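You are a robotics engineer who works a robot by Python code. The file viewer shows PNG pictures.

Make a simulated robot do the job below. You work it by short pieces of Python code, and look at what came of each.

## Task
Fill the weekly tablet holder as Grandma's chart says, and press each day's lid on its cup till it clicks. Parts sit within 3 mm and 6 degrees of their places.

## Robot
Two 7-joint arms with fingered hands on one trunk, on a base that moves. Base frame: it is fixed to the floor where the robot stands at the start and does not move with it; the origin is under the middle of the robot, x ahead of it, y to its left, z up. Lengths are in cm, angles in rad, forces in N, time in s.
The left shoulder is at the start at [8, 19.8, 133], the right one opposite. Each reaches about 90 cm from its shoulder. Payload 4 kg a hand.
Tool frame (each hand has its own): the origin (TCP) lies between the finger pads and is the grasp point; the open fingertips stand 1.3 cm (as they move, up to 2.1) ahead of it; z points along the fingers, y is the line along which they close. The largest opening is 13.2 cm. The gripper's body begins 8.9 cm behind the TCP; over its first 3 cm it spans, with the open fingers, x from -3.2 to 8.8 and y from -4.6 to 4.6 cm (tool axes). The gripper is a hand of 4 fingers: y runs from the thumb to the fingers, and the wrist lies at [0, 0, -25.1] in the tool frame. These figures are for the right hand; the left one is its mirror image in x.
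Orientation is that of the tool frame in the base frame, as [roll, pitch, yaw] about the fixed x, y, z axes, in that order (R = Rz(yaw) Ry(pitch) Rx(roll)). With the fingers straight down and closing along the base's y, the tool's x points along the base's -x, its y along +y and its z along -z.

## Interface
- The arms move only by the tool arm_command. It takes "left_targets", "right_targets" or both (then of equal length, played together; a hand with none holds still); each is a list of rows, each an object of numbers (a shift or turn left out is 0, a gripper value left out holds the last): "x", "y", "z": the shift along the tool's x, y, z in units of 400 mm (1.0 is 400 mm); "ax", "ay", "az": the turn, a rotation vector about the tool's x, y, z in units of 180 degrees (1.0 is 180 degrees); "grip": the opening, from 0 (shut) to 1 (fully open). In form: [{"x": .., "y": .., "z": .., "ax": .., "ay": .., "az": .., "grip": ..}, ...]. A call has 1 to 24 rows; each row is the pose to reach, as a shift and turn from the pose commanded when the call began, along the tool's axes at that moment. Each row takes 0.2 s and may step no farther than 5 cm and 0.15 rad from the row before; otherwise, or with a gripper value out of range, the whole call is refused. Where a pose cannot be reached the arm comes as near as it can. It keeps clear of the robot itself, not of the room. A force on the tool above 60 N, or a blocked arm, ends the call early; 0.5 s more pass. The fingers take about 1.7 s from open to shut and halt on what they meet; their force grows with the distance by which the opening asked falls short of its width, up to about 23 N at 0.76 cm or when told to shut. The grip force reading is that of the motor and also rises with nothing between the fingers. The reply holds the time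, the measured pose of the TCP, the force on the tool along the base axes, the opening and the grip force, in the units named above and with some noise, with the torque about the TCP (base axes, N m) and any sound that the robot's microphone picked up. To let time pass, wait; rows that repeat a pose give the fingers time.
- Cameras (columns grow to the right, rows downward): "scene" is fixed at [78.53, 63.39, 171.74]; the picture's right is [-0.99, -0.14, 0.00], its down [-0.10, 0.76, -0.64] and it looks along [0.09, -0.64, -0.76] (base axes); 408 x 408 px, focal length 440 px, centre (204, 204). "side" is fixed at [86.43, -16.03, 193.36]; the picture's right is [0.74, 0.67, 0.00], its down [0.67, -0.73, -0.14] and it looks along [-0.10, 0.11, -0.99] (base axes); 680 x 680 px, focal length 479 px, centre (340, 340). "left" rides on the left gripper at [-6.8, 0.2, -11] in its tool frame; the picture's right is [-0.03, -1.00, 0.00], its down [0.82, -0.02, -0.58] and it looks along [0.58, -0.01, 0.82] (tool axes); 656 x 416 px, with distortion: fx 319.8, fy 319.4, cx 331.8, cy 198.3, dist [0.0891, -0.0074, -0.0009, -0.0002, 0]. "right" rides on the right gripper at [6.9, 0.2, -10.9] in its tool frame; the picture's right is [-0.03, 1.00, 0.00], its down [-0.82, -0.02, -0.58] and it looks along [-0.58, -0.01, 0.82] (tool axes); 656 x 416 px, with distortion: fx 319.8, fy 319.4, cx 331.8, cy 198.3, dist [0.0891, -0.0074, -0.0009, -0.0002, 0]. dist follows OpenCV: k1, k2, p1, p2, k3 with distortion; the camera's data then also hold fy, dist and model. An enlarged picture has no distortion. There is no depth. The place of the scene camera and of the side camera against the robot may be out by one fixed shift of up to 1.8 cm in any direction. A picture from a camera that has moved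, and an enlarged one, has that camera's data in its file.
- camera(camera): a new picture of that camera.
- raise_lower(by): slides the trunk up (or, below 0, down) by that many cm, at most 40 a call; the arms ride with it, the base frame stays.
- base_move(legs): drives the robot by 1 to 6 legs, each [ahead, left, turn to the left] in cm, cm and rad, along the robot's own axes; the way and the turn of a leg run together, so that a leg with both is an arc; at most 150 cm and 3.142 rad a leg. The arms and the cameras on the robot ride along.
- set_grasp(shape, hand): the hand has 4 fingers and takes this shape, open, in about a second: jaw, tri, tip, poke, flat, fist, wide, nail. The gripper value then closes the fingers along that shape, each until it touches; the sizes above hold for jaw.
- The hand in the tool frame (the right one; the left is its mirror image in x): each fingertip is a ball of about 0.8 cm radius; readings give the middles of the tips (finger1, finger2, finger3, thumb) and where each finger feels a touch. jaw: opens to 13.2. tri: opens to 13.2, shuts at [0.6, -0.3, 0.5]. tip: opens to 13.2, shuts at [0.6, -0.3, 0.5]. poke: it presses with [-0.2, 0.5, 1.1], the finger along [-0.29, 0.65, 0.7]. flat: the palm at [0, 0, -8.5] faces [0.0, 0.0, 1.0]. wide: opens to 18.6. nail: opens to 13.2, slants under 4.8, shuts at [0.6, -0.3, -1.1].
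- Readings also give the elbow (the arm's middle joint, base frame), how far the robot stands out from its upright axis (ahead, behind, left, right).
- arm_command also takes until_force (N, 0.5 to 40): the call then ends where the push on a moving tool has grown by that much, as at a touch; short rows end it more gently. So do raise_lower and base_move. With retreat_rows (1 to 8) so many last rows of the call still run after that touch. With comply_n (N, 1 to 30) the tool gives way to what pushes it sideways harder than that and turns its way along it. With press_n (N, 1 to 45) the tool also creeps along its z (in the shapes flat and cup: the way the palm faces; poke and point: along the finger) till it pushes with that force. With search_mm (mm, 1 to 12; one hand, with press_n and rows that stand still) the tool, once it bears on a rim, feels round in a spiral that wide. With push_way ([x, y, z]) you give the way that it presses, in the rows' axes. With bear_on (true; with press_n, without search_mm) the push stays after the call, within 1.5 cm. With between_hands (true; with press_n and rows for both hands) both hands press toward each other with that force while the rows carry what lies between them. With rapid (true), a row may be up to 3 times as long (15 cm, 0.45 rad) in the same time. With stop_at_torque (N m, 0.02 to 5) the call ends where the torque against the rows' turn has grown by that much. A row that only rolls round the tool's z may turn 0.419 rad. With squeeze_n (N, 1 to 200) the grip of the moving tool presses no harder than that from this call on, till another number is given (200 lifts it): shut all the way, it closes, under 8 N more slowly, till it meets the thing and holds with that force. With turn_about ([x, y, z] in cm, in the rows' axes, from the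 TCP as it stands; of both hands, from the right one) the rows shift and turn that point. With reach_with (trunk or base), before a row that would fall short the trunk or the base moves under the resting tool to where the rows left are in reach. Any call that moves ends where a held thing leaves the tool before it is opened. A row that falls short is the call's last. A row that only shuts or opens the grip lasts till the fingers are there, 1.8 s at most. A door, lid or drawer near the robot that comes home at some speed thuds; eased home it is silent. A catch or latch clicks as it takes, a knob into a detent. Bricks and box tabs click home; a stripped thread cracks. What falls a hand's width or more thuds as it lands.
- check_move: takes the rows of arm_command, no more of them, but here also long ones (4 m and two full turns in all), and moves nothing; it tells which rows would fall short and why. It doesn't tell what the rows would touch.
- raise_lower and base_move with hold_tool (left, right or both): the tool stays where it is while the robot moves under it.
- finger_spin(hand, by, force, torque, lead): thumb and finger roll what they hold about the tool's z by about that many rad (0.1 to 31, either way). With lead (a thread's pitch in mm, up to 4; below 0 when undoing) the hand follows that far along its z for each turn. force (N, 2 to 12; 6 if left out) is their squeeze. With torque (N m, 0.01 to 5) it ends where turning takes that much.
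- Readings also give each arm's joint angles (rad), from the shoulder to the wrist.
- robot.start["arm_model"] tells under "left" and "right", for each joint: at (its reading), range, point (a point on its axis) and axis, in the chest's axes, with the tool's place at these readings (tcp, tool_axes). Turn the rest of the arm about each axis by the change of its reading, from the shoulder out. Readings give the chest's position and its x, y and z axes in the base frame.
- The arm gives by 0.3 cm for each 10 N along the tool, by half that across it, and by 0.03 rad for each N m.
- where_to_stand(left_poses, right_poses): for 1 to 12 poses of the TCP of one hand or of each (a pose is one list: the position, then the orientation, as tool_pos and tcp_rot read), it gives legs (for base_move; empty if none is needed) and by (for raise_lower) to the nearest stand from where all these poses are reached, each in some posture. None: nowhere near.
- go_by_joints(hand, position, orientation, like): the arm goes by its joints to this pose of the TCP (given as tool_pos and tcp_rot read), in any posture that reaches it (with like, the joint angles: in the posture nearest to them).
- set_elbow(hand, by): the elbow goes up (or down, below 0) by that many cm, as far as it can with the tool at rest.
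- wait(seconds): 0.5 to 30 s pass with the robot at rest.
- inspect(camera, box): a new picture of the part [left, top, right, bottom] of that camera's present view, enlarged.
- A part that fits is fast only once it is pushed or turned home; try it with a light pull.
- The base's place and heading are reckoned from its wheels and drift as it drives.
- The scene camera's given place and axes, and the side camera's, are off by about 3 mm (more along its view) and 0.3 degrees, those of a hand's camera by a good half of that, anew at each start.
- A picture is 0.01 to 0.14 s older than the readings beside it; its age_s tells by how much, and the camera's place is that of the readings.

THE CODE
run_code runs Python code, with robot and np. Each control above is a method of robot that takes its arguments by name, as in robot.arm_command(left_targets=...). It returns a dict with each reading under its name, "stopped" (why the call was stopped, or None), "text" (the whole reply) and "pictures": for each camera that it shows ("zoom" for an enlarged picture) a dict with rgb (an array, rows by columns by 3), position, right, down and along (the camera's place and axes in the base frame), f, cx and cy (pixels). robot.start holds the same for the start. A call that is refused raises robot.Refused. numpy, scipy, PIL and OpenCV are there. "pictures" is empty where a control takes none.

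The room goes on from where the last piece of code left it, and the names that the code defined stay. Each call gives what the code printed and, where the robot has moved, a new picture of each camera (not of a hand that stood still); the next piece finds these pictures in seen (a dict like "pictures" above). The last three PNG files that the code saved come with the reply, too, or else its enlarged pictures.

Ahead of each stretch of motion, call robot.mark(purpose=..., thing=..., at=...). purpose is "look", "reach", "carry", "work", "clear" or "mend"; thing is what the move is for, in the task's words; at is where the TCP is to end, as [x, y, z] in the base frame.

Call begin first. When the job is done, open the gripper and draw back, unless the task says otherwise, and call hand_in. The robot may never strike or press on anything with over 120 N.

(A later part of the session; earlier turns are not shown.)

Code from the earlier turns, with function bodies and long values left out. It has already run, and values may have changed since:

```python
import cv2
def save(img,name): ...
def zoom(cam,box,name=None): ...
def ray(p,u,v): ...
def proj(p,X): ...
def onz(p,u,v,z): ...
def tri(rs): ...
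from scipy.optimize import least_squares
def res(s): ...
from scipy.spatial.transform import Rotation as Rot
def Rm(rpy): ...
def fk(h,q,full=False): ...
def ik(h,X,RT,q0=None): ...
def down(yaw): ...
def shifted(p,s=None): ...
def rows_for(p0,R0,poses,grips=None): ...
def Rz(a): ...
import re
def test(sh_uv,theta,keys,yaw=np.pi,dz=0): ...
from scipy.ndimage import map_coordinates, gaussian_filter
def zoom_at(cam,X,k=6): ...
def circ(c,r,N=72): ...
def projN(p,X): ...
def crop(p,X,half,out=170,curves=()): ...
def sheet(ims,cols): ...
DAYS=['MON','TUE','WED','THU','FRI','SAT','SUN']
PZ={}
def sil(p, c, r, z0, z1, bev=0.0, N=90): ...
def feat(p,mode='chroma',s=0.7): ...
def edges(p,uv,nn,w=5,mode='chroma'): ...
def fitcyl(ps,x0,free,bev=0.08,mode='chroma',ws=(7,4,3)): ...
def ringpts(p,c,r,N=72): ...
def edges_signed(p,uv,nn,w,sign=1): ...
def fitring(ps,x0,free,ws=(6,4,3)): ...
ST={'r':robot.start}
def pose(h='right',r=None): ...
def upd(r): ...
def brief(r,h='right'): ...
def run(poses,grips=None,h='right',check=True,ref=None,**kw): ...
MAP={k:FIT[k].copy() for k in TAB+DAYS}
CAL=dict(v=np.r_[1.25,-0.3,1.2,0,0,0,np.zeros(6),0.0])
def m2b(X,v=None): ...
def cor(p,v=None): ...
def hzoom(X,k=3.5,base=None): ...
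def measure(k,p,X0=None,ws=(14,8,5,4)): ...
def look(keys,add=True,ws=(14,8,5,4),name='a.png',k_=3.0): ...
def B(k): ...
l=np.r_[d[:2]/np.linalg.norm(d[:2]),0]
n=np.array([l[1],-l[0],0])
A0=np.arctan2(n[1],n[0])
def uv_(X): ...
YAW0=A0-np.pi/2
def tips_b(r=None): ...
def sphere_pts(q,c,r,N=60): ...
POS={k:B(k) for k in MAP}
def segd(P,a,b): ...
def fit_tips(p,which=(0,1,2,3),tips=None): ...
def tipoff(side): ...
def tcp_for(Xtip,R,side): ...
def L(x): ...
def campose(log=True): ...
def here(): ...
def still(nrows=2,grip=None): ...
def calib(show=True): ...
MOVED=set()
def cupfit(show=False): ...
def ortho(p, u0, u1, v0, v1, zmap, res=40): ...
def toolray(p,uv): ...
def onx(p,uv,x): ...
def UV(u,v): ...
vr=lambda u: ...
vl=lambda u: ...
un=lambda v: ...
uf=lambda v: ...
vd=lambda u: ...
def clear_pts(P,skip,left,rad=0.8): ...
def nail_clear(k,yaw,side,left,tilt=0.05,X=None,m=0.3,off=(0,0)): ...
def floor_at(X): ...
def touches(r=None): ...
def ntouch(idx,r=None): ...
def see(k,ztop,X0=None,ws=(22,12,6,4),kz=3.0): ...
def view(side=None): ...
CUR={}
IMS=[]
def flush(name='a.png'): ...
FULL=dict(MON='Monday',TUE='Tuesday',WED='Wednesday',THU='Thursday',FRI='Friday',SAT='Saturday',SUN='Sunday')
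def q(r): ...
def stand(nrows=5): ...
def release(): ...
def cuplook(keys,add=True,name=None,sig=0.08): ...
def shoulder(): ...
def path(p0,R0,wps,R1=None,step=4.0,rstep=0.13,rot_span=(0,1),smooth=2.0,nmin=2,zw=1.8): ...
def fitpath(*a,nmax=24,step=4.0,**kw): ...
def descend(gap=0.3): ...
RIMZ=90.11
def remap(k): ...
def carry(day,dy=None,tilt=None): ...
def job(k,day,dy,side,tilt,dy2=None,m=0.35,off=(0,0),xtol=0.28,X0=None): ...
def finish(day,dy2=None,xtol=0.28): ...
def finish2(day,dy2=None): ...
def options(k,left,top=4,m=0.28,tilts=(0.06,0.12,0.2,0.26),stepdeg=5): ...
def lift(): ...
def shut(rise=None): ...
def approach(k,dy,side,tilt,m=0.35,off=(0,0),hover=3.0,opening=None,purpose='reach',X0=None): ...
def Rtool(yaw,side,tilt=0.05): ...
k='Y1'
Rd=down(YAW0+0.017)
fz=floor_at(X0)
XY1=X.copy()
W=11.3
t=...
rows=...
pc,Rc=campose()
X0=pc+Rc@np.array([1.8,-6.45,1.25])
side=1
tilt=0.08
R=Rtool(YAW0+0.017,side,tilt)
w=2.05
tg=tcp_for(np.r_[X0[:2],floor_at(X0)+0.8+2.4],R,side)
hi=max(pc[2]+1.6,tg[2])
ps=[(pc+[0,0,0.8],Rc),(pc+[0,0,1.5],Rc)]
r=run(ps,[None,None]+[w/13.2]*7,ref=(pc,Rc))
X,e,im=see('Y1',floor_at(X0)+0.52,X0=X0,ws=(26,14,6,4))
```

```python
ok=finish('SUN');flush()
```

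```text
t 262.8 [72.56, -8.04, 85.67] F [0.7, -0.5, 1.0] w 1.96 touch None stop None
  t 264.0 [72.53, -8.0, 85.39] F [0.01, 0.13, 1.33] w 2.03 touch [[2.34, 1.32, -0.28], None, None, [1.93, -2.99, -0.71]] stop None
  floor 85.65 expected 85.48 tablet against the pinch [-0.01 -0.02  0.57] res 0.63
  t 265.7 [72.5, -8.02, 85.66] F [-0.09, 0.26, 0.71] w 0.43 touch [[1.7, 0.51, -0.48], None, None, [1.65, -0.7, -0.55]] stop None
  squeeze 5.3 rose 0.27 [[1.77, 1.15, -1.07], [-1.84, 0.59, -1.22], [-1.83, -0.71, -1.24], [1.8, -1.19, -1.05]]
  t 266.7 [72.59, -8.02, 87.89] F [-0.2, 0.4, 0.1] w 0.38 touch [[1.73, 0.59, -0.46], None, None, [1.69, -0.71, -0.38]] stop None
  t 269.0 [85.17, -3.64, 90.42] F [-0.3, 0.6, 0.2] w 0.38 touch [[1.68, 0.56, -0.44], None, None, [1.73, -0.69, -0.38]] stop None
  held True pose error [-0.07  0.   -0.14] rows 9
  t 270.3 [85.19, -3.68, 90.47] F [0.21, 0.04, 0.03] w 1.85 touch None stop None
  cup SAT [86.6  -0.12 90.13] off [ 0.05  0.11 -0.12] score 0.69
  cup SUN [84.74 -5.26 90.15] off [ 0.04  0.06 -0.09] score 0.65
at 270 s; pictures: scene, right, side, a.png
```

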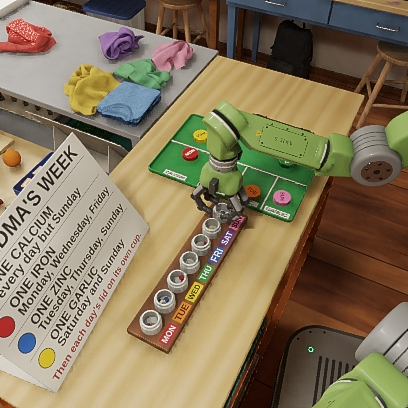

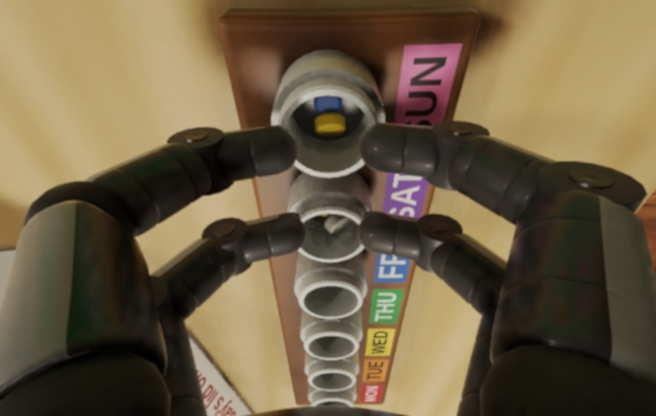

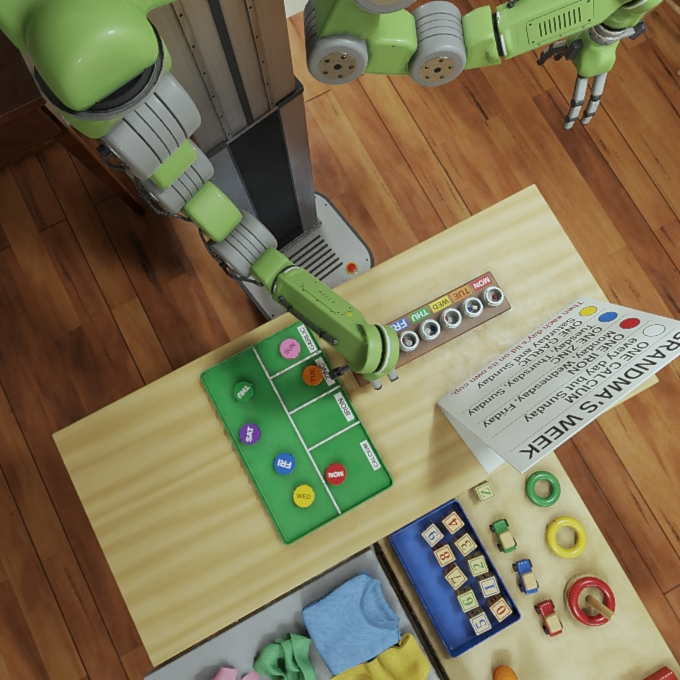

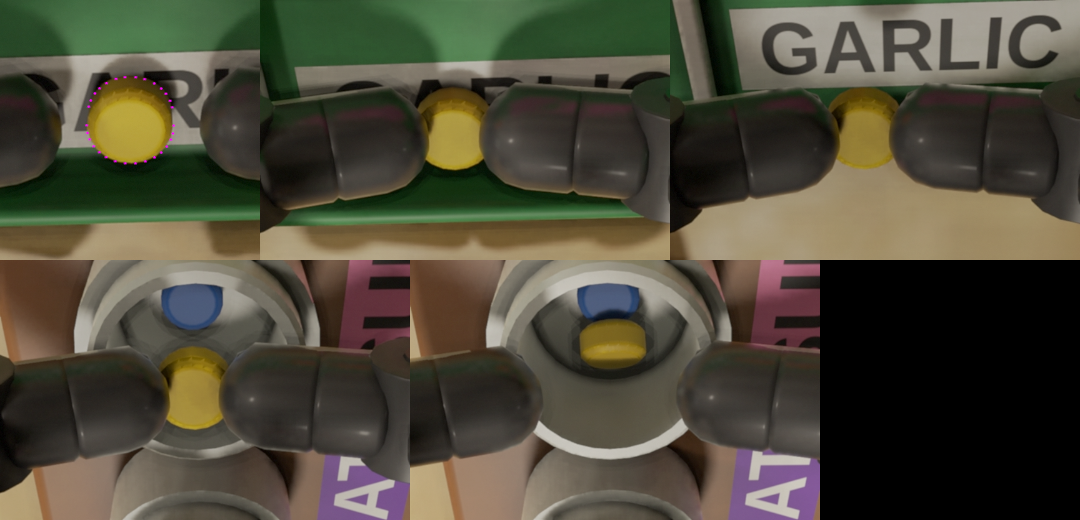

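```python
for kk in DAYS:
    x,e=remap(kk) if kk in ('SAT','FRI','WED','MON','THU') else (MAP[kk],9)
    if e<0.7 and kk!='THU': MAP[kk]=x;POS[kk]=B(kk)
def lid_clear(k,dy,left,W=5.0):
    R=down(YAW0+np.radians(dy));P=[]
    for sx in (1,-1):
        for sy in (1,-1):
            for y in np.linspace(W/2+0.8,2.45,4):
                for h in (0,1.0): P.append([sx*1.8,sy*y,-h])
    return clear_pts(np.array(P)@R.T+np.r_[POS[k][:2],0.82],k,left)
left=set(DAYS)
for kk in DAYS[::-1]:
    print(kk,uv_(POS[kk]),' '.join('%d:%.2f%s'%(dy,*lid_clear(kk,dy,left)) for dy in (-90,-60,-45,-30,-20,-10,0,10,20,30,45,60)));left.discard(kk)
p0,R0_=here();Rl=down(YAW0)
tg=np.r_[POS['SUN'][:2]+[0.15,-0.1],93.0]
robot.mark(purpose='reach',thing="Sunday's lid",at=L(np.r_[tg[:2],86.9]))
d=tg-p0;d[2]=0;d/=np.linalg.norm(d)
ps=fitpath(p0,R0_,[p0+d*0.8+[0,0,2.2],p0+d*6+[0,0,3],tg],Rl,step=4,smooth=1.5,rot_span=(0.15,1))
r=run(ps,[None]*2+[3.5/13.2]*(len(ps)-2),ref=(p0,R0_));q(r)
r=upd(robot.set_grasp(shape='jaw',hand='right'));q(r)
zoom('side',[335,255,520,400],'b')
```

```text
remap MON [-0.01 -0.01] 0.26
remap WED [0.02 0.  ] 0.43
remap THU [ 0.02 -0.02] 0.26
remap FRI [ 0.01 -0.01] 0.18
remap SAT [0.08 0.05] 0.14
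SUN [70.51 10.67] -90:0.91div -60:-0.16div -45:-0.26div -30:-0.26div -20:-0.26div -10:-0.26div 0:-0.24div 10:-0.26div 20:-0.26div 30:-0.26div 45:-0.26div 60:-0.21div
SAT [83.45 -5.76] -90:-0.28rim -60:-0.69rim -45:-0.57rim -30:-0.19rim -20:0.19rim -10:0.65rim 0:1.19rim 10:0.75rim 20:0.27rim 30:-0.13rim 45:-0.53rim 60:-0.69rim
FRI [92.69 -1.82] -90:1.38div -60:0.97div -45:1.10div -30:1.31WED -20:1.29WED -10:1.48WED 0:1.85WED 10:1.80WED 20:1.45WED 30:1.29WED 45:1.13div 60:0.97div
THU [74.34 -2.9 ] -90:2.13div -60:1.71div -45:1.84div -30:2.21div -20:2.59div -10:3.05div 0:3.58div 10:3.15div 20:2.67div 30:2.28div 45:1.87div 60:1.71div
WED [100.77  -1.2 ] -90:0.91div -60:0.51div -45:0.64div -30:1.00div -20:1.36div -10:1.82div 0:2.34div 10:1.91div 20:1.44div 30:1.06div 45:0.67div 60:0.51div
TUE [78.25 12.49] -90:0.17rim -60:-0.26rim -45:-0.18div -30:-0.24div -20:-0.24div -10:-0.19div 0:-0.04div 10:-0.15div 20:-0.23div 30:-0.25div 45:-0.20div 60:-0.25rim
MON [99.88  7.13] -90:-0.26div -60:-0.26div -45:-0.26div -30:-0.26div -20:-0.24div -10:0.01div 0:0.46div 10:0.08div 20:-0.22div 30:-0.26div 45:-0.26div 60:-0.26div
  t 272.5 [70.02, -14.07, 92.91] F [0.8, -0.9, -0.7] w 3.28 touch None stop None
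  t 273.4 [70.07, -14.05, 92.92] F [0.8, 0.5, -0.5] w 12.51 touch None stop None
at 274 s; pictures: scene, right, side, b.png
```

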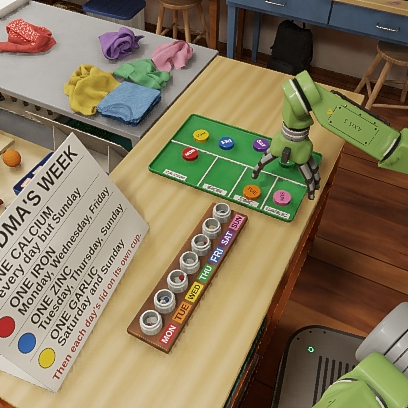

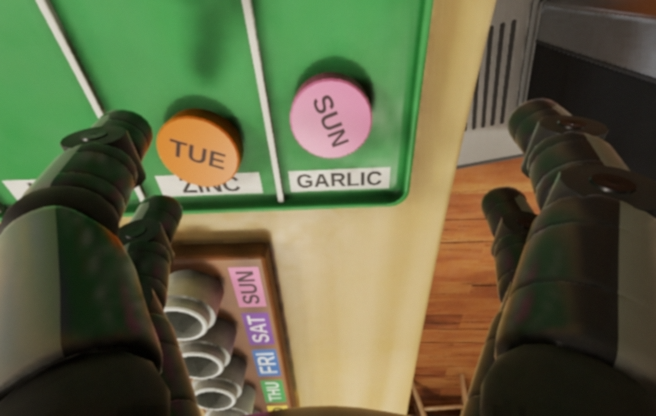

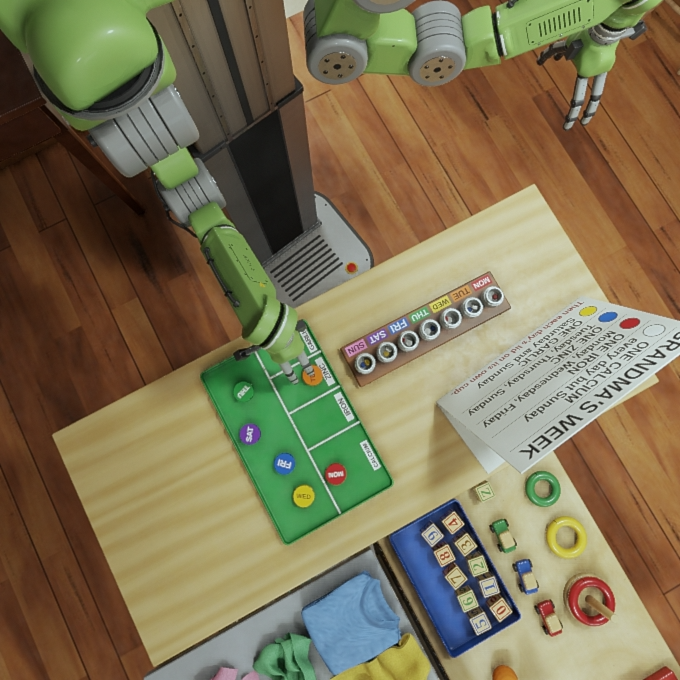

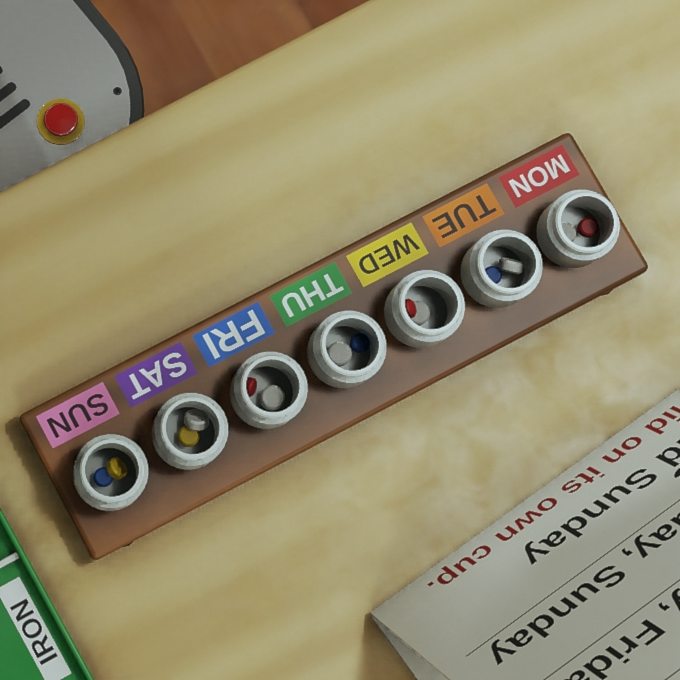

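```python
def seelid(k,X0,ws=(26,14,7,4),kz=2.0,free=(0,1),multi=True):
    X=np.array(X0,float);p=hzoom(X,kz);q_=cor(p);c=[]
    mode='rgb' if k=='THU' else 'chroma'
    starts=[(0,0)]+([(0.3,0),(-0.3,0),(0,0.3),(0,-0.3)] if multi else [])
    for du,dv in starts:
        x,e=fitcyl([q_],[*(X+n*du+l*dv),2.275,1.3],list(free),mode=mode,ws=(12,6,4))
        uv,nn,_=sil(q_,x[:2],x[3],x[2]-x[4],x[2],.08);ee,g=edges(q_,uv,nn,4,mode)
        ins=(uv[:,0]>3)&(uv[:,0]<652)&(uv[:,1]>3)&(uv[:,1]<413)
        sc=np.sum((np.abs(((ee-uv)*nn).sum(1))<1.5)&(g>1.5)&ins)/len(uv);c.append((sc,x,e))
    sc,x,e=max(c,key=lambda a:a[0]);d=np.linalg.norm(X-q_['position'])
    im=crop(q_,x[:3],3.6*q_['f']/d,260,[np.repeat(sil(q_,x[:2],x[3],x[2]-x[4],x[2],.08)[2],2,0)])
    return x[:3],sc,(255*(im/255.)**0.75).astype(np.uint8)
def lview():
    p=zoom('right',[206,90,456,270]);return cv2.resize((255*(p['rgb']/255.)**0.75).astype(np.uint8),(410,260))
def lid_hover(k,dy=0,W=5.0,off=(0,0),X0=None):
    R=down(YAW0+np.radians(dy));X0=POS[k]+[0.15,0.1,0] if X0 is None else X0;fz=floor_at(X0)
    CUR.update(k=k,R=R,off=np.r_[off,0.],w=W);p0,R0_=here()
    tg=np.r_[X0[:2],fz+1.3+1.7+1.3]+R@CUR['off']
    robot.mark(purpose='reach',thing=f"{FULL[k]}'s lid",at=L(np.r_[tg[:2],fz+1.35]))
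    d=tg-p0;d[2]=0;D=np.linalg.norm(d)
    if D>5:
        d/=D;zc=94.8
        wps=([p0+[0,0,1.6],p0+d*1.2+[0,0,3.2],np.r_[(p0+d*5)[:2],zc]] if p0[2]<93 else [])+[np.r_[(tg-d*min(5,D*.3))[:2],zc-0.6],tg-d*0.8+[0,0,2.0],tg]
        ps=fitpath(p0,R0_,wps,R,step=4.2,smooth=1.2,rot_span=(0.2,0.9));g=[None]*3+[W/13.2]*(len(ps)-3)
    else:
        ps=path(p0,R0_,[tg],R,nmin=7);g=[W/13.2]*len(ps)
    r=run(ps,g,ref=(p0,R0_));q(r)
    X,sc,im=seelid(k,np.r_[X0[:2],fz+1.3]);IMS.append(im);print('  seen',k,X,'off',X[:2]-X0[:2],'score',round(sc,2));CUR['X']=X
    return np.linalg.norm(X[:2]-X0[:2])<0.7 and sc>0.45
def lid_grip(h=0.88):
    k=CUR['k'];R=CUR['R'];X=CUR['X'];pc,Rc=campose();fz=floor_at(X)
    tg=np.r_[X[:2],fz+h+0.5]+R@CUR['off']
    ps=[(np.r_[pc[:2]+(tg-pc)[:2]*a,pc[2]+(tg-pc)[2]*b],R) for a,b in ((0.7,0.2),(1,0.5),(1,0.78),(1,0.95),(1,1))]
    r=run(ps,ref=(pc,Rc),until_force=6);q(r)
    if r['stopped']: return False
    r=upd(robot.arm_command(right_targets=still(3,0),squeeze_n=200));q(r)
    for i in range(2):
        if r['right_finger_force']>15: break
        r=upd(robot.arm_command(right_targets=still(2,0)));q(r)
    print('  squeeze',r['right_finger_force'],r['right_fingertips'])
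    pc,Rc=here();CUR['ztop']=(Rc.T@(np.r_[pc[:2],fz+1.3]-pc))[2];print('  lid top in tool z',round(CUR['ztop'],2))
    IMS.append(lview());return ntouch((0,1,2,3))>=3
def lid_inhand(free=(0,1)):
    pc,Rc=campose();X,sc,im=seelid(CUR['k'],pc+Rc@np.array([0,0,CUR['ztop']]),free=free);IMS.append(im)
    rel=Rc.T@(X-pc);print('  lid in hand',rel,'score',round(sc,2));return rel,sc
if lid_hover('SUN',0,W=4.4,off=(0,0.22),X0=POS['SUN']+[0.15,-0.1,0]):
    print(ST['r']['right_fingertips'])
    if lid_grip(): lid_inhand()
flush()
```

```text
t 275.4 [69.97, -13.91, 89.66] F [-0.3, 0.4, 0.3] w 4.48 touch None stop None
  seen SUN [ 69.98 -14.1   86.81] off [-0.1  -0.09] score 0.99
[[1.8, 2.64, 0.43], [-1.77, 2.51, 0.4], [-1.8, -2.62, 0.45], [1.9, -3.22, 0.46]]
  t 277.2 [69.89, -13.96, 86.96] F [-0.1, 0.3, 2.6] w 4.43 touch [None, [-1.93, 2.97, 1.57], [-1.9, -2.87, 1.35], None] stop None
  t 279.2 [69.69, -14.05, 86.98] F [-0.11, 0.1, 2.65] w 2.61 touch [[1.46, 1.42, 0.23], [-1.57, 1.67, 0.43], [-1.61, -1.96, 0.41], [1.5, -1.26, 0.29]] stop None
  squeeze 16.0 [[1.79, 1.71, 0.29], [-1.82, 2.2, 0.42], [-1.82, -2.26, 0.38], [1.89, -1.63, 0.29]]
  lid top in tool z 0.09
  lid in hand [-0.21 -0.06  0.09] score 0.48
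at 279 s; pictures: scene, right, side, a.png
```

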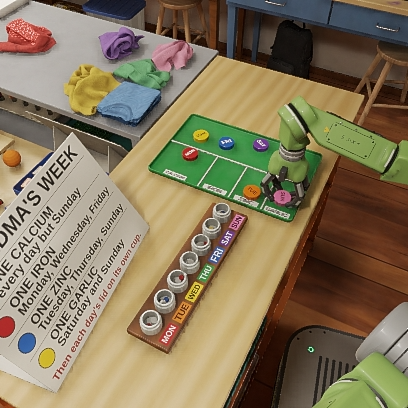

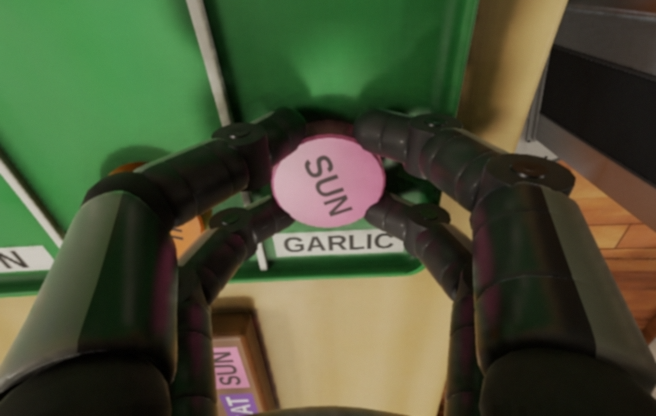

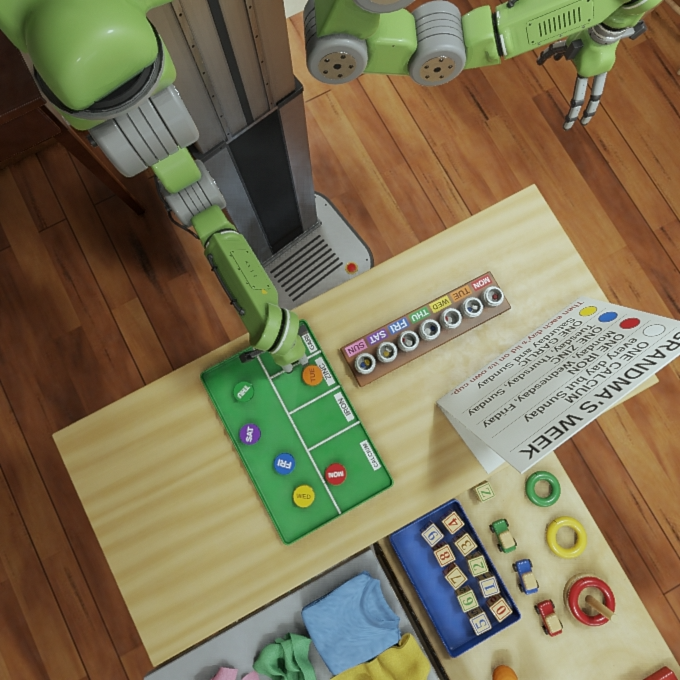

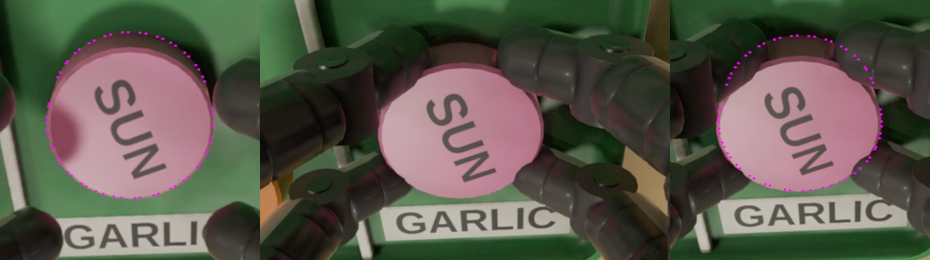

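```python
RL=down(A0-np.pi/2)
def lid_carry(rel,gap=1.3):
    k=CUR['k'];p0,R0_=here();R=CUR['R']
    tg=np.r_[POS['c'+k][:2],RIMZ+gap+1.3]-RL@np.array([rel[0],rel[1],CUR['ztop']])
    robot.mark(purpose='carry',thing=f"{FULL[k]}'s lid to its cup",at=L(tg-[0,0,gap+1]))
    d=tg-p0;d[2]=0;D=np.linalg.norm(d);d/=D;zc=tg[2]+2.4
    ps=fitpath(p0,R,[p0+[0,0,3.0],p0+d*min(6,D*0.35)+[0,0,zc-p0[2]],np.r_[tg[:2]-d[:2]*2.0,zc],tg+[0,0,0.8],tg],RL,step=4.2,smooth=1.2,rot_span=(0.15,0.9),zw=1.6)
    r=run(ps,ref=(p0,R0_));q(r);print('  squeeze',r['right_finger_force'],r['right_fingertips'],'rows',len(ps));CUR['R']=RL
    IMS.append(lview());return not r['stopped'] and ntouch((0,1,2,3))>=3
CUR['ztop']=0.12
print(lid_carry([-0.25,-0.03]))
rel,sc=lid_inhand();lid_inhand(free=(0,1,2))
cuplook(['SUN','FRI','THU'],add=False,name=True)
flush('a.png');zoom('right',[216,60,446,330],'b')
p=zoom_at('scene',MAP['cSUN'][:3]+[0,0,1.5]); save(cv2.resize(p['rgb'],None,fx=2,fy=2,interpolation=cv2.INTER_CUBIC),'c.png')
```

```text
t 281.9 [84.56, -5.53, 92.8] F [0.4, 0.8, -1.0] w 2.52 touch [[1.37, 1.3, 0.42], [-1.61, 1.75, 0.48], [-1.58, -1.8, 0.46], [1.53, -1.19, 0.19]] stop None
  squeeze 22.7 [[1.77, 1.56, 0.29], [-1.82, 2.2, 0.42], [-1.82, -2.26, 0.38], [1.91, -1.45, 0.34]] rows 11
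True
  lid in hand [-0.29 -0.05  0.12] score 0.48
  lid in hand [-0.18 -0.1  -0.14] score 0.54
  cup SUN [84.75 -5.61 90.64] off [ 0.05 -0.29  0.39] score 0.24
  cup FRI [88.59  5.06 90.13] off [ 0.2   0.19 -0.12] score 1.0
  cup THU [90.45 10.24 90.11] off [ 0.22  0.27 -0.14] score 1.0
at 282 s; pictures: scene, right, side, a.png, b.png, c.png
```

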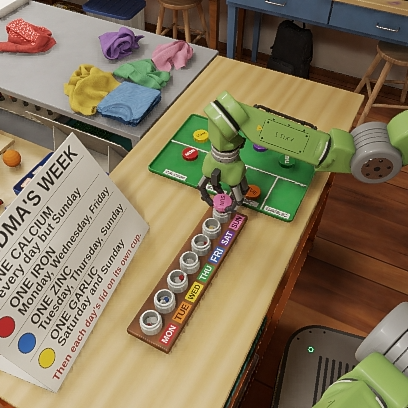

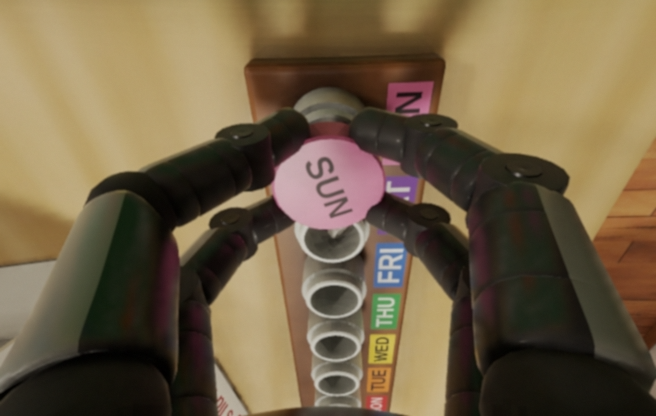

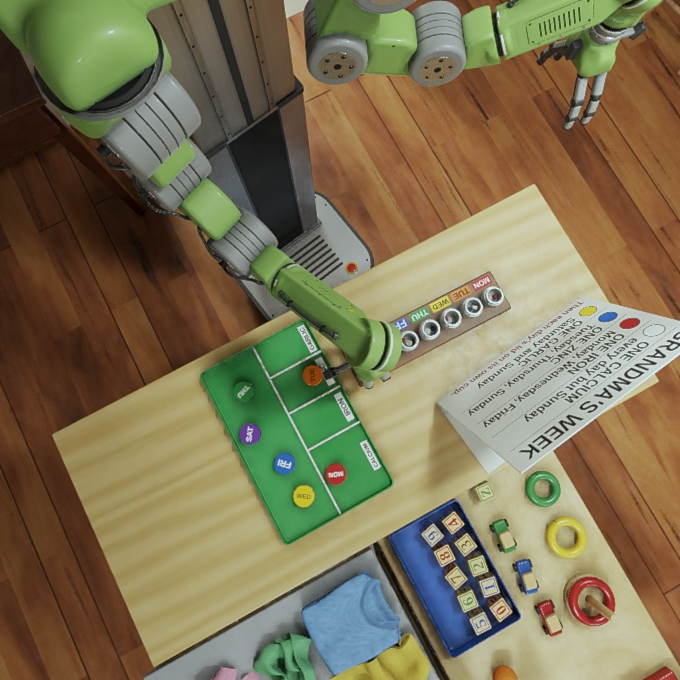

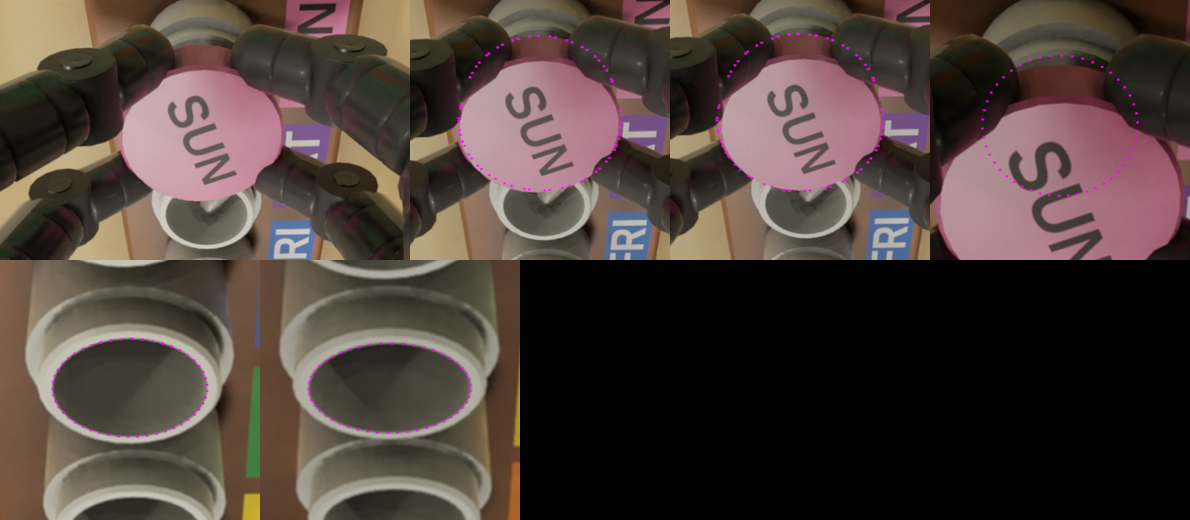

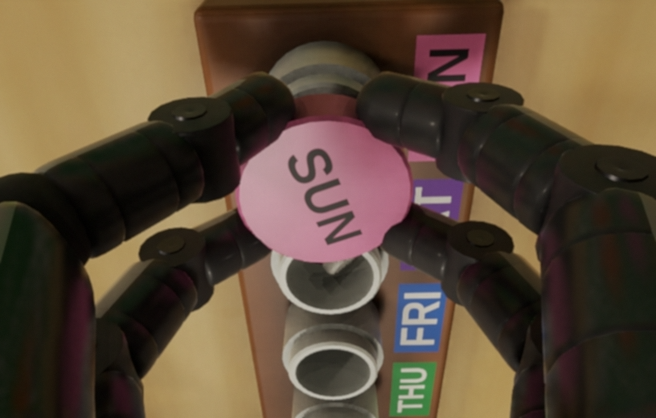

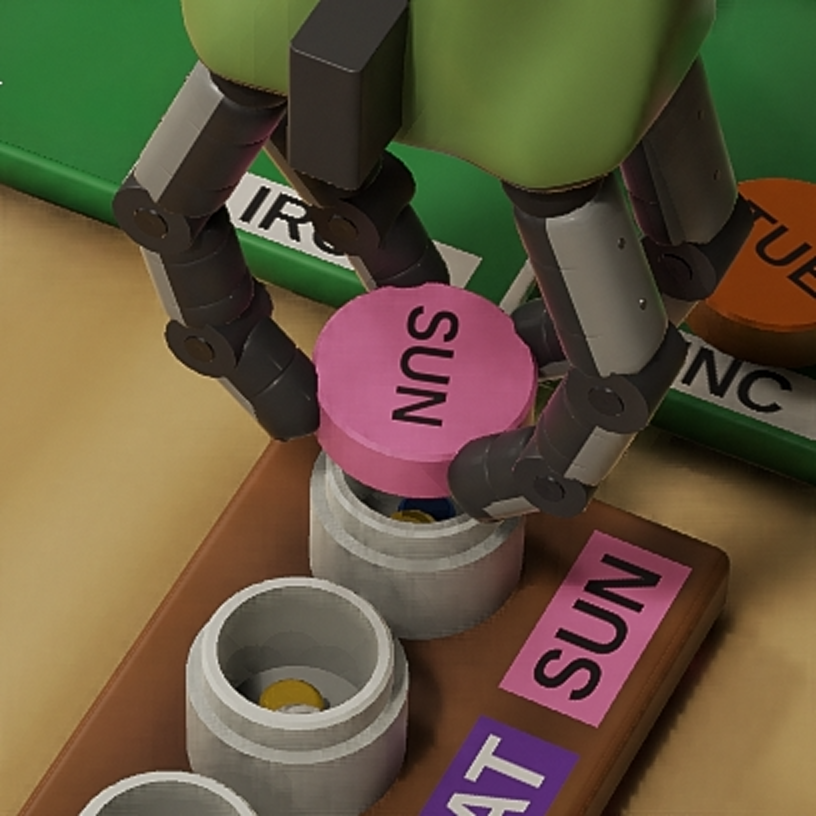

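```python
def lidpts(x,r=2.275,h=1.3,bev=0.08):
    Rt=Rot.from_rotvec(n*x[3]+l*x[4]).as_matrix()
    P=np.vstack([circ([0,0,-h+0.02],r,180),circ([0,0,-bev],r,180),circ([0,0,0],r-bev,180)])
    return P@Rt.T+x[:3]
def sil2(p,P,N=120):
    uv=projN(p,P)-0.5;t=np.linspace(0,2*np.pi,N,endpoint=False);nn=np.stack([np.cos(t),np.sin(t)],1)
    idx=np.argmax(uv@nn.T,0);return uv[idx],nn,P[idx]
def fitlid(ps,x0,mode='chroma',ws=(12,6,4,3),prior=(1,1,0.3,0.06,0.06),r=2.275):
    x=np.r_[x0[:3],0,0].astype(float);xi=x.copy()
    for w in ws:
        E=[]
        for p in ps:
            uv,nn,_=sil2(p,lidpts(x,r));e,g=edges(p,uv,nn,w,mode)
            # only edges with the lid's colour inside count
            f=feat(p,'chroma');cin=np.stack([map_coordinates(f[...,i],[(e-nn*4)[:,1],(e-nn*4)[:,0]],order=1,mode='nearest') for i in range(3)],1)
            cc=projN(p,circ(x[:3],1.85,36))-0.5;c0=np.median(np.stack([map_coordinates(f[...,i],[cc[:,1],cc[:,0]],order=1,mode='nearest') for i in range(3)],1),0)
            lum=map_coordinates(feat(p,'rgb').mean(2),[(e+nn*4)[:,1],(e+nn*4)[:,0]],order=1,mode='nearest')
            E.append((e,np.clip(g/np.percentile(g,60),0,1)))
        def f_(y):
            o=[(y-xi)/np.array(prior)]
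            for p,(e,g) in zip(ps,E):
                uv,nn,_=sil2(p,lidpts(y,r));o.append(((uv-e)*nn).sum(1)*g)
            return np.concatenate(o)
        o=least_squares(f_,x,loss='cauchy',f_scale=0.7,x_scale=[.05,.05,.05,.01,.01]);x=o.x
    return x,np.mean(np.abs(o.fun[5:])<1)
def scene_near(k,dz=1.5):
    # scene close-up, shifted so that an open reference cup sits where the hand camera has it
    return zoom_at('scene',MAP['c'+k][:3]+[0,0,dz],k=5)
def scene_to_base(p,cupxyz,k):
    # place the scene camera so that the mapped cup k falls on cupxyz
    q_=dict(p);Rv=Rot.from_rotvec(CAL['v'][3:6]).as_matrix()
    q_['position']=np.array(cupxyz)+Rv@(p['position']-SCN[k]);
    for a in ('right','down','along'): q_[a]=Rv@p[a]
    return q_
# where the scene camera itself has each cup's mouth (at the mapped height)
SCN={}
for kk in DAYS:
    x,e=fitring([PZ['c'+kk][1]],MAP['c'+kk][:4],[0,1],ws=(10,5,3));SCN[kk]=x[:3];print(kk,x[:2]-MAP['c'+kk][:2],round(e,2))
STEP=(POS['cSUN']-POS['cMON'])/6;STEP[2]=0;STEP*=5.44/np.linalg.norm(STEP)
o=cuplook(['FRI','THU'],add=False)
cupX=o['FRI'][0]+2*STEP;print('cup',cupX)
pc,Rc=campose();X0=pc+Rc@np.array([-0.25,-0.05,0.05])
ph=cor(hzoom(X0,2.0));psn=scene_to_base(scene_near('SUN'),cupX,'SUN')
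x,sc=fitlid([ph,psn],X0);print('lid',x[:3],'tilt deg',np.degrees(x[3:]),sc,'in hand',Rc.T@(x[:3]-pc),'against the cup (u,v)',uv_(x[:3]-cupX),'top over rim',x[2]-cupX[2])
for p in (ph,psn):
    d=np.linalg.norm(x[:3]-p['position']);IMS.append(cv2.resize(crop(p,x[:3],3.6*p['f']/d,520,[np.repeat(sil2(p,lidpts(x))[2],2,0)]),(520,520)))
save(np.hstack(IMS),'a.png');IMS.clear()
```

```text
MON [-0.21 -0.1 ] 0.09
TUE [-0.2  -0.09] 0.09
WED [-0.2  -0.07] 0.09
THU [-0.2  -0.05] 0.11
FRI [-0.2  -0.03] 0.11
SAT [-0.19 -0.01] 0.09
SUN [-0.18  0.02] 0.12
  cup FRI [88.59  5.06 90.13] off [ 0.2   0.19 -0.12] score 1.0
  cup THU [90.45 10.24 90.11] off [ 0.22  0.27 -0.14] score 1.0
cup [84.89 -5.17 90.13]
lid [84.87 -5.18 93.02] tilt deg [-1.31 -3.55] 0.7791666666666667 in hand [-0.25 -0.06 -0.08] against the cup (u,v) [-0.01 -0.02] top over rim 2.8988796495396514
at 282 s; pictures: a.png
```

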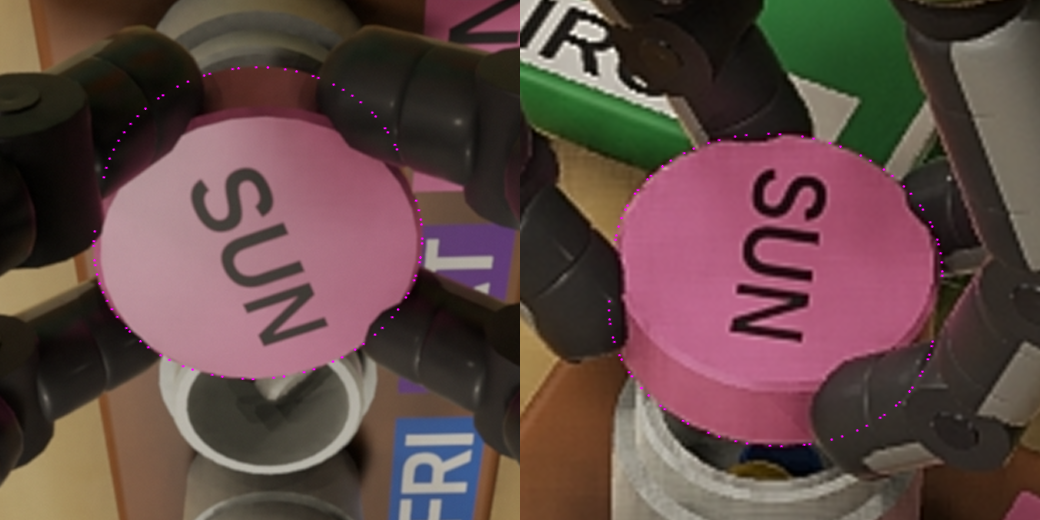

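```python
def txt(r):
    for line in r['text'].split('\n'):
        if not re.match(r'(clock|left_|left j|right_(tool|tcp|wrist|grip|shape|joint|elbow|touch|mean)|right joints|trunk travel|robot x|stands out|chest)',line): print('   >',line)
robot.mark(purpose='work',thing="press Sunday's lid on its cup",at=L(pc-[0,0,2.7]))
z0=pose()[0][2]
dv=Rc.T@np.array([0,0,-1.0])
rows=[dict(x=float(dv[0]*z/40),y=float(dv[1]*z/40),z=float(dv[2]*z/40)) for z in (0.5,1.0,1.4,1.7,2.0,2.2,2.4,2.6,2.8)]
r=upd(robot.arm_command(right_targets=rows,until_force=4));q(r);txt(r);print('sunk',z0-pose()[0][2]);IMS.append(lview())
r=upd(robot.arm_command(right_targets=still(8),press_n=15));q(r);txt(r);print('sunk',z0-pose()[0][2]);IMS.append(lview())
flush('a.png')
p=zoom_at('scene',MAP['cSUN'][:3]+[0,0,0.5]); save(cv2.resize(p['rgb'],None,fx=2,fy=2,interpolation=cv2.INTER_CUBIC),'c.png')
```

```text
t 283.5 [84.62, -5.52, 91.17] F [0.7, -0.1, 1.4] w 2.58 touch [[1.44, 1.25, 0.32], [-1.62, 1.66, 0.26], [-1.59, -1.9, 0.27], [1.51, -1.14, 0.2]] stop stopped in row 6 (right hand): the force on the tool changed by as much as was asked; the commanded pose now lies on the row's line, as far along as the tool got
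   > right_torque: [0.02, 0.03, -0.02]
   > right_finger_force: 23.1
   > right_fingertips: [[1.77, 1.56, 0.29], [-1.82, 2.2, 0.42], [-1.82, -2.26, 0.38], [1.88, -1.54, 0.32]]
   > stopped in row 6 (right hand): the force on the tool changed by as much as was asked; the commanded pose now lies on the row's line, as far along as the tool got
sunk 1.6299999999999955
  t 285.6 [84.52, -5.49, 90.18] F [-2.98, -0.3, 11.22] w 2.54 touch [[1.34, 1.19, 0.42], [-1.74, 1.72, 0.35], [-1.55, -1.79, 0.38], [1.49, -1.24, 0.16]] stop None heard: snap
   > right_torque: [0.06, 0.13, 0.07]
   > right_finger_force: 22.8
   > right_fingertips: [[1.77, 1.56, 0.29], [-1.82, 2.2, 0.42], [-1.82, -2.26, 0.38], [1.9, -1.4, 0.27]]
   > heard: snap
sunk 2.6199999999999903
at 286 s; pictures: scene, right, side, a.png, c.png
```

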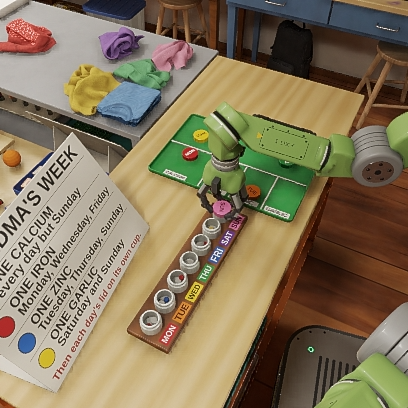

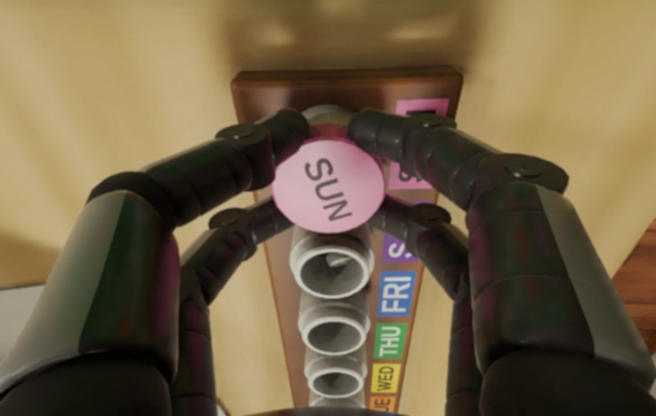

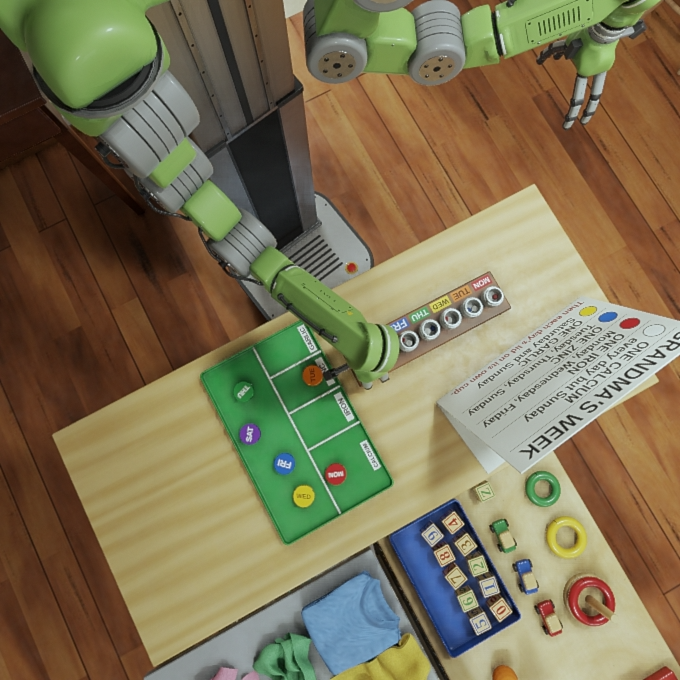

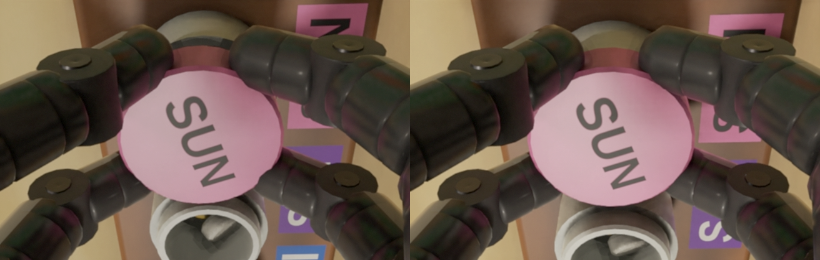

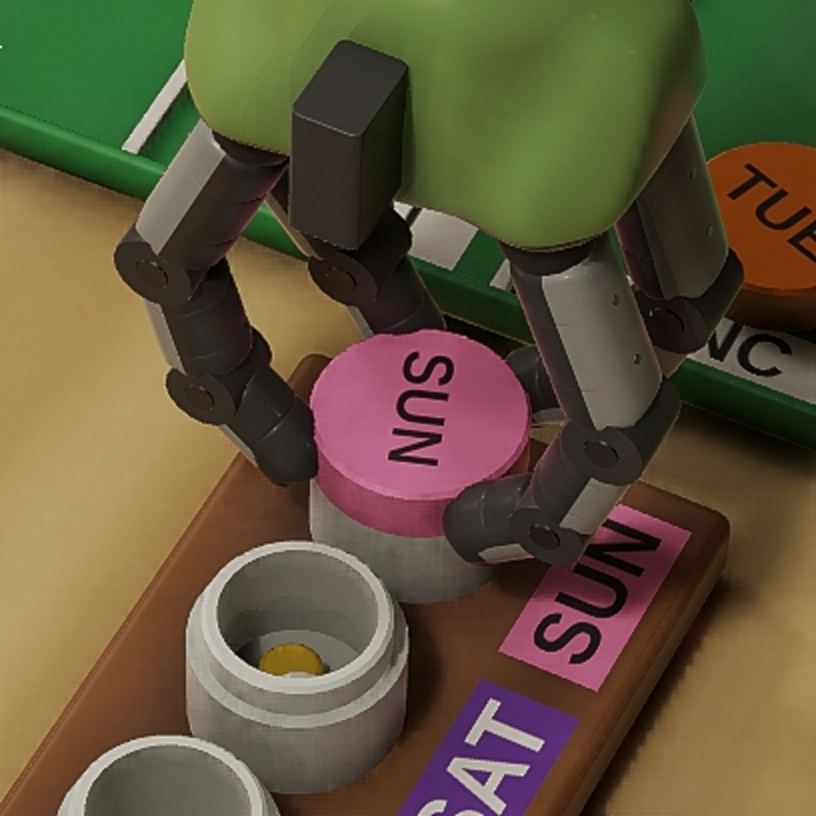

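```python
def lid_pull():
    r=ST['r'];F=max(r['right_wrist_force'][2],r.get('right_mean force',[0,0,0])[2]);F=r['right_wrist_force'][2];z0=pose()[0][2]
    up=0.03*F+0.14
    rows=[dict(x=0.,y=0.,z=-up*a/40) for a in (0.6,1,1,1)]
    r=upd(robot.arm_command(right_targets=rows));q(r);print('  pull: force before',F,'asked up',round(up,2),'hand rose',round(pose()[0][2]-z0,2),'force now',r['right_wrist_force'])
    return r
print(ST['r']['right_wrist_force'])
r=lid_pull()
p=zoom_at('scene',MAP['cSUN'][:3]+[0,0,0.5]); save(cv2.resize(p['rgb'],None,fx=2,fy=2,interpolation=cv2.INTER_CUBIC),'c.png')
```

```text
[-2.9, -1.5, 14.5]
  t 287.0 [84.52, -5.49, 90.22] F [-2.21, 0.37, 4.56] w 2.53 touch [[1.49, 1.12, 0.29], [-1.73, 1.77, 0.26], [-1.64, -1.84, 0.32], [1.52, -1.2, 0.21]] stop None
  pull: force before 14.5 asked up 0.57 hand rose 0.04 force now [-2.3, 0.4, 4.7]
at 287 s; pictures: scene, side, c.png
```

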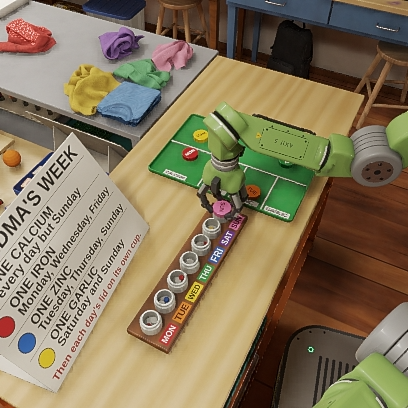

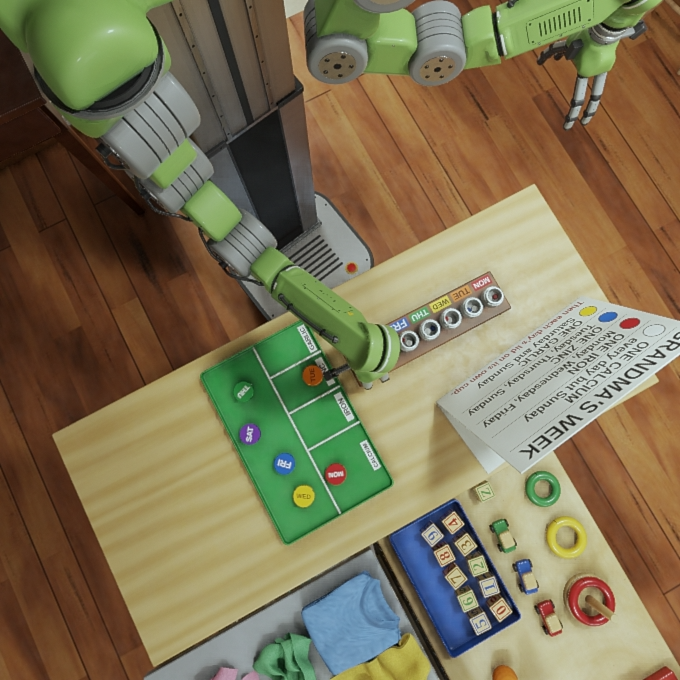

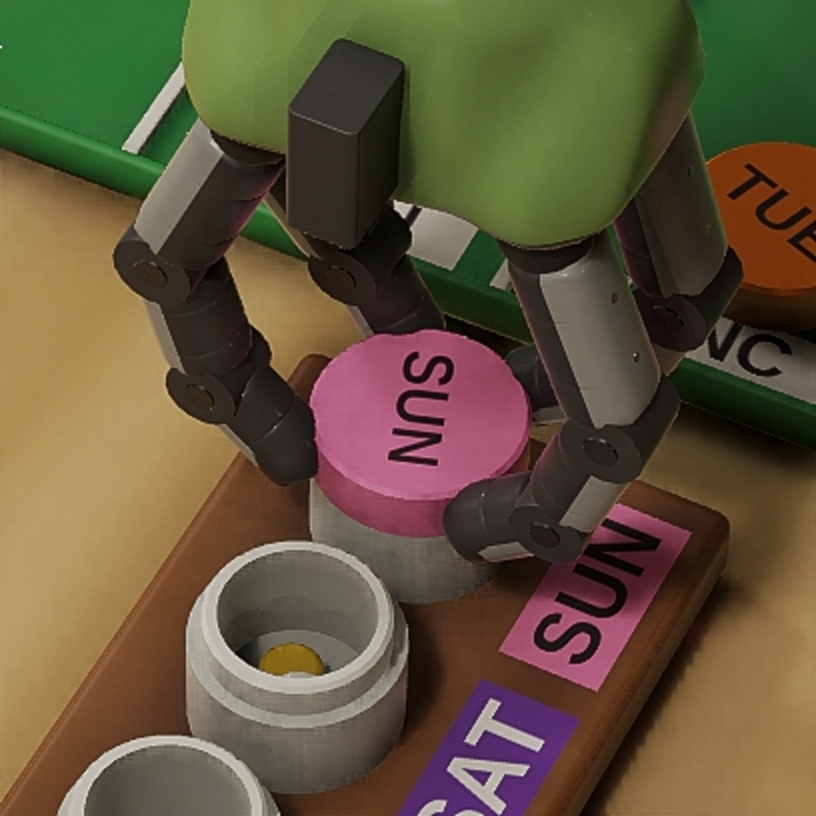

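```python
z0=pose()[0][2]
r=upd(robot.arm_command(right_targets=[dict(x=0.,y=0.,z=-0.42/40)]*3));q(r);print('rose',pose()[0][2]-z0,r['right_wrist_force'])
p=zoom_at('scene',MAP['cSUN'][:3]+[0,0,0.5]); save(cv2.resize(p['rgb'],None,fx=2,fy=2,interpolation=cv2.INTER_CUBIC),'c.png')
```

```text
t 288.1 [84.53, -5.53, 90.45] F [0.53, 1.57, -3.34] w 2.48 touch [[1.51, 1.19, 0.29], [-1.6, 1.71, 0.33], [-1.6, -1.94, 0.31], [1.6, -1.2, 0.18]] stop None
rose 0.23000000000000398 [0.2, 2.0, -3.3]
at 288 s; pictures: scene, side, c.png
```

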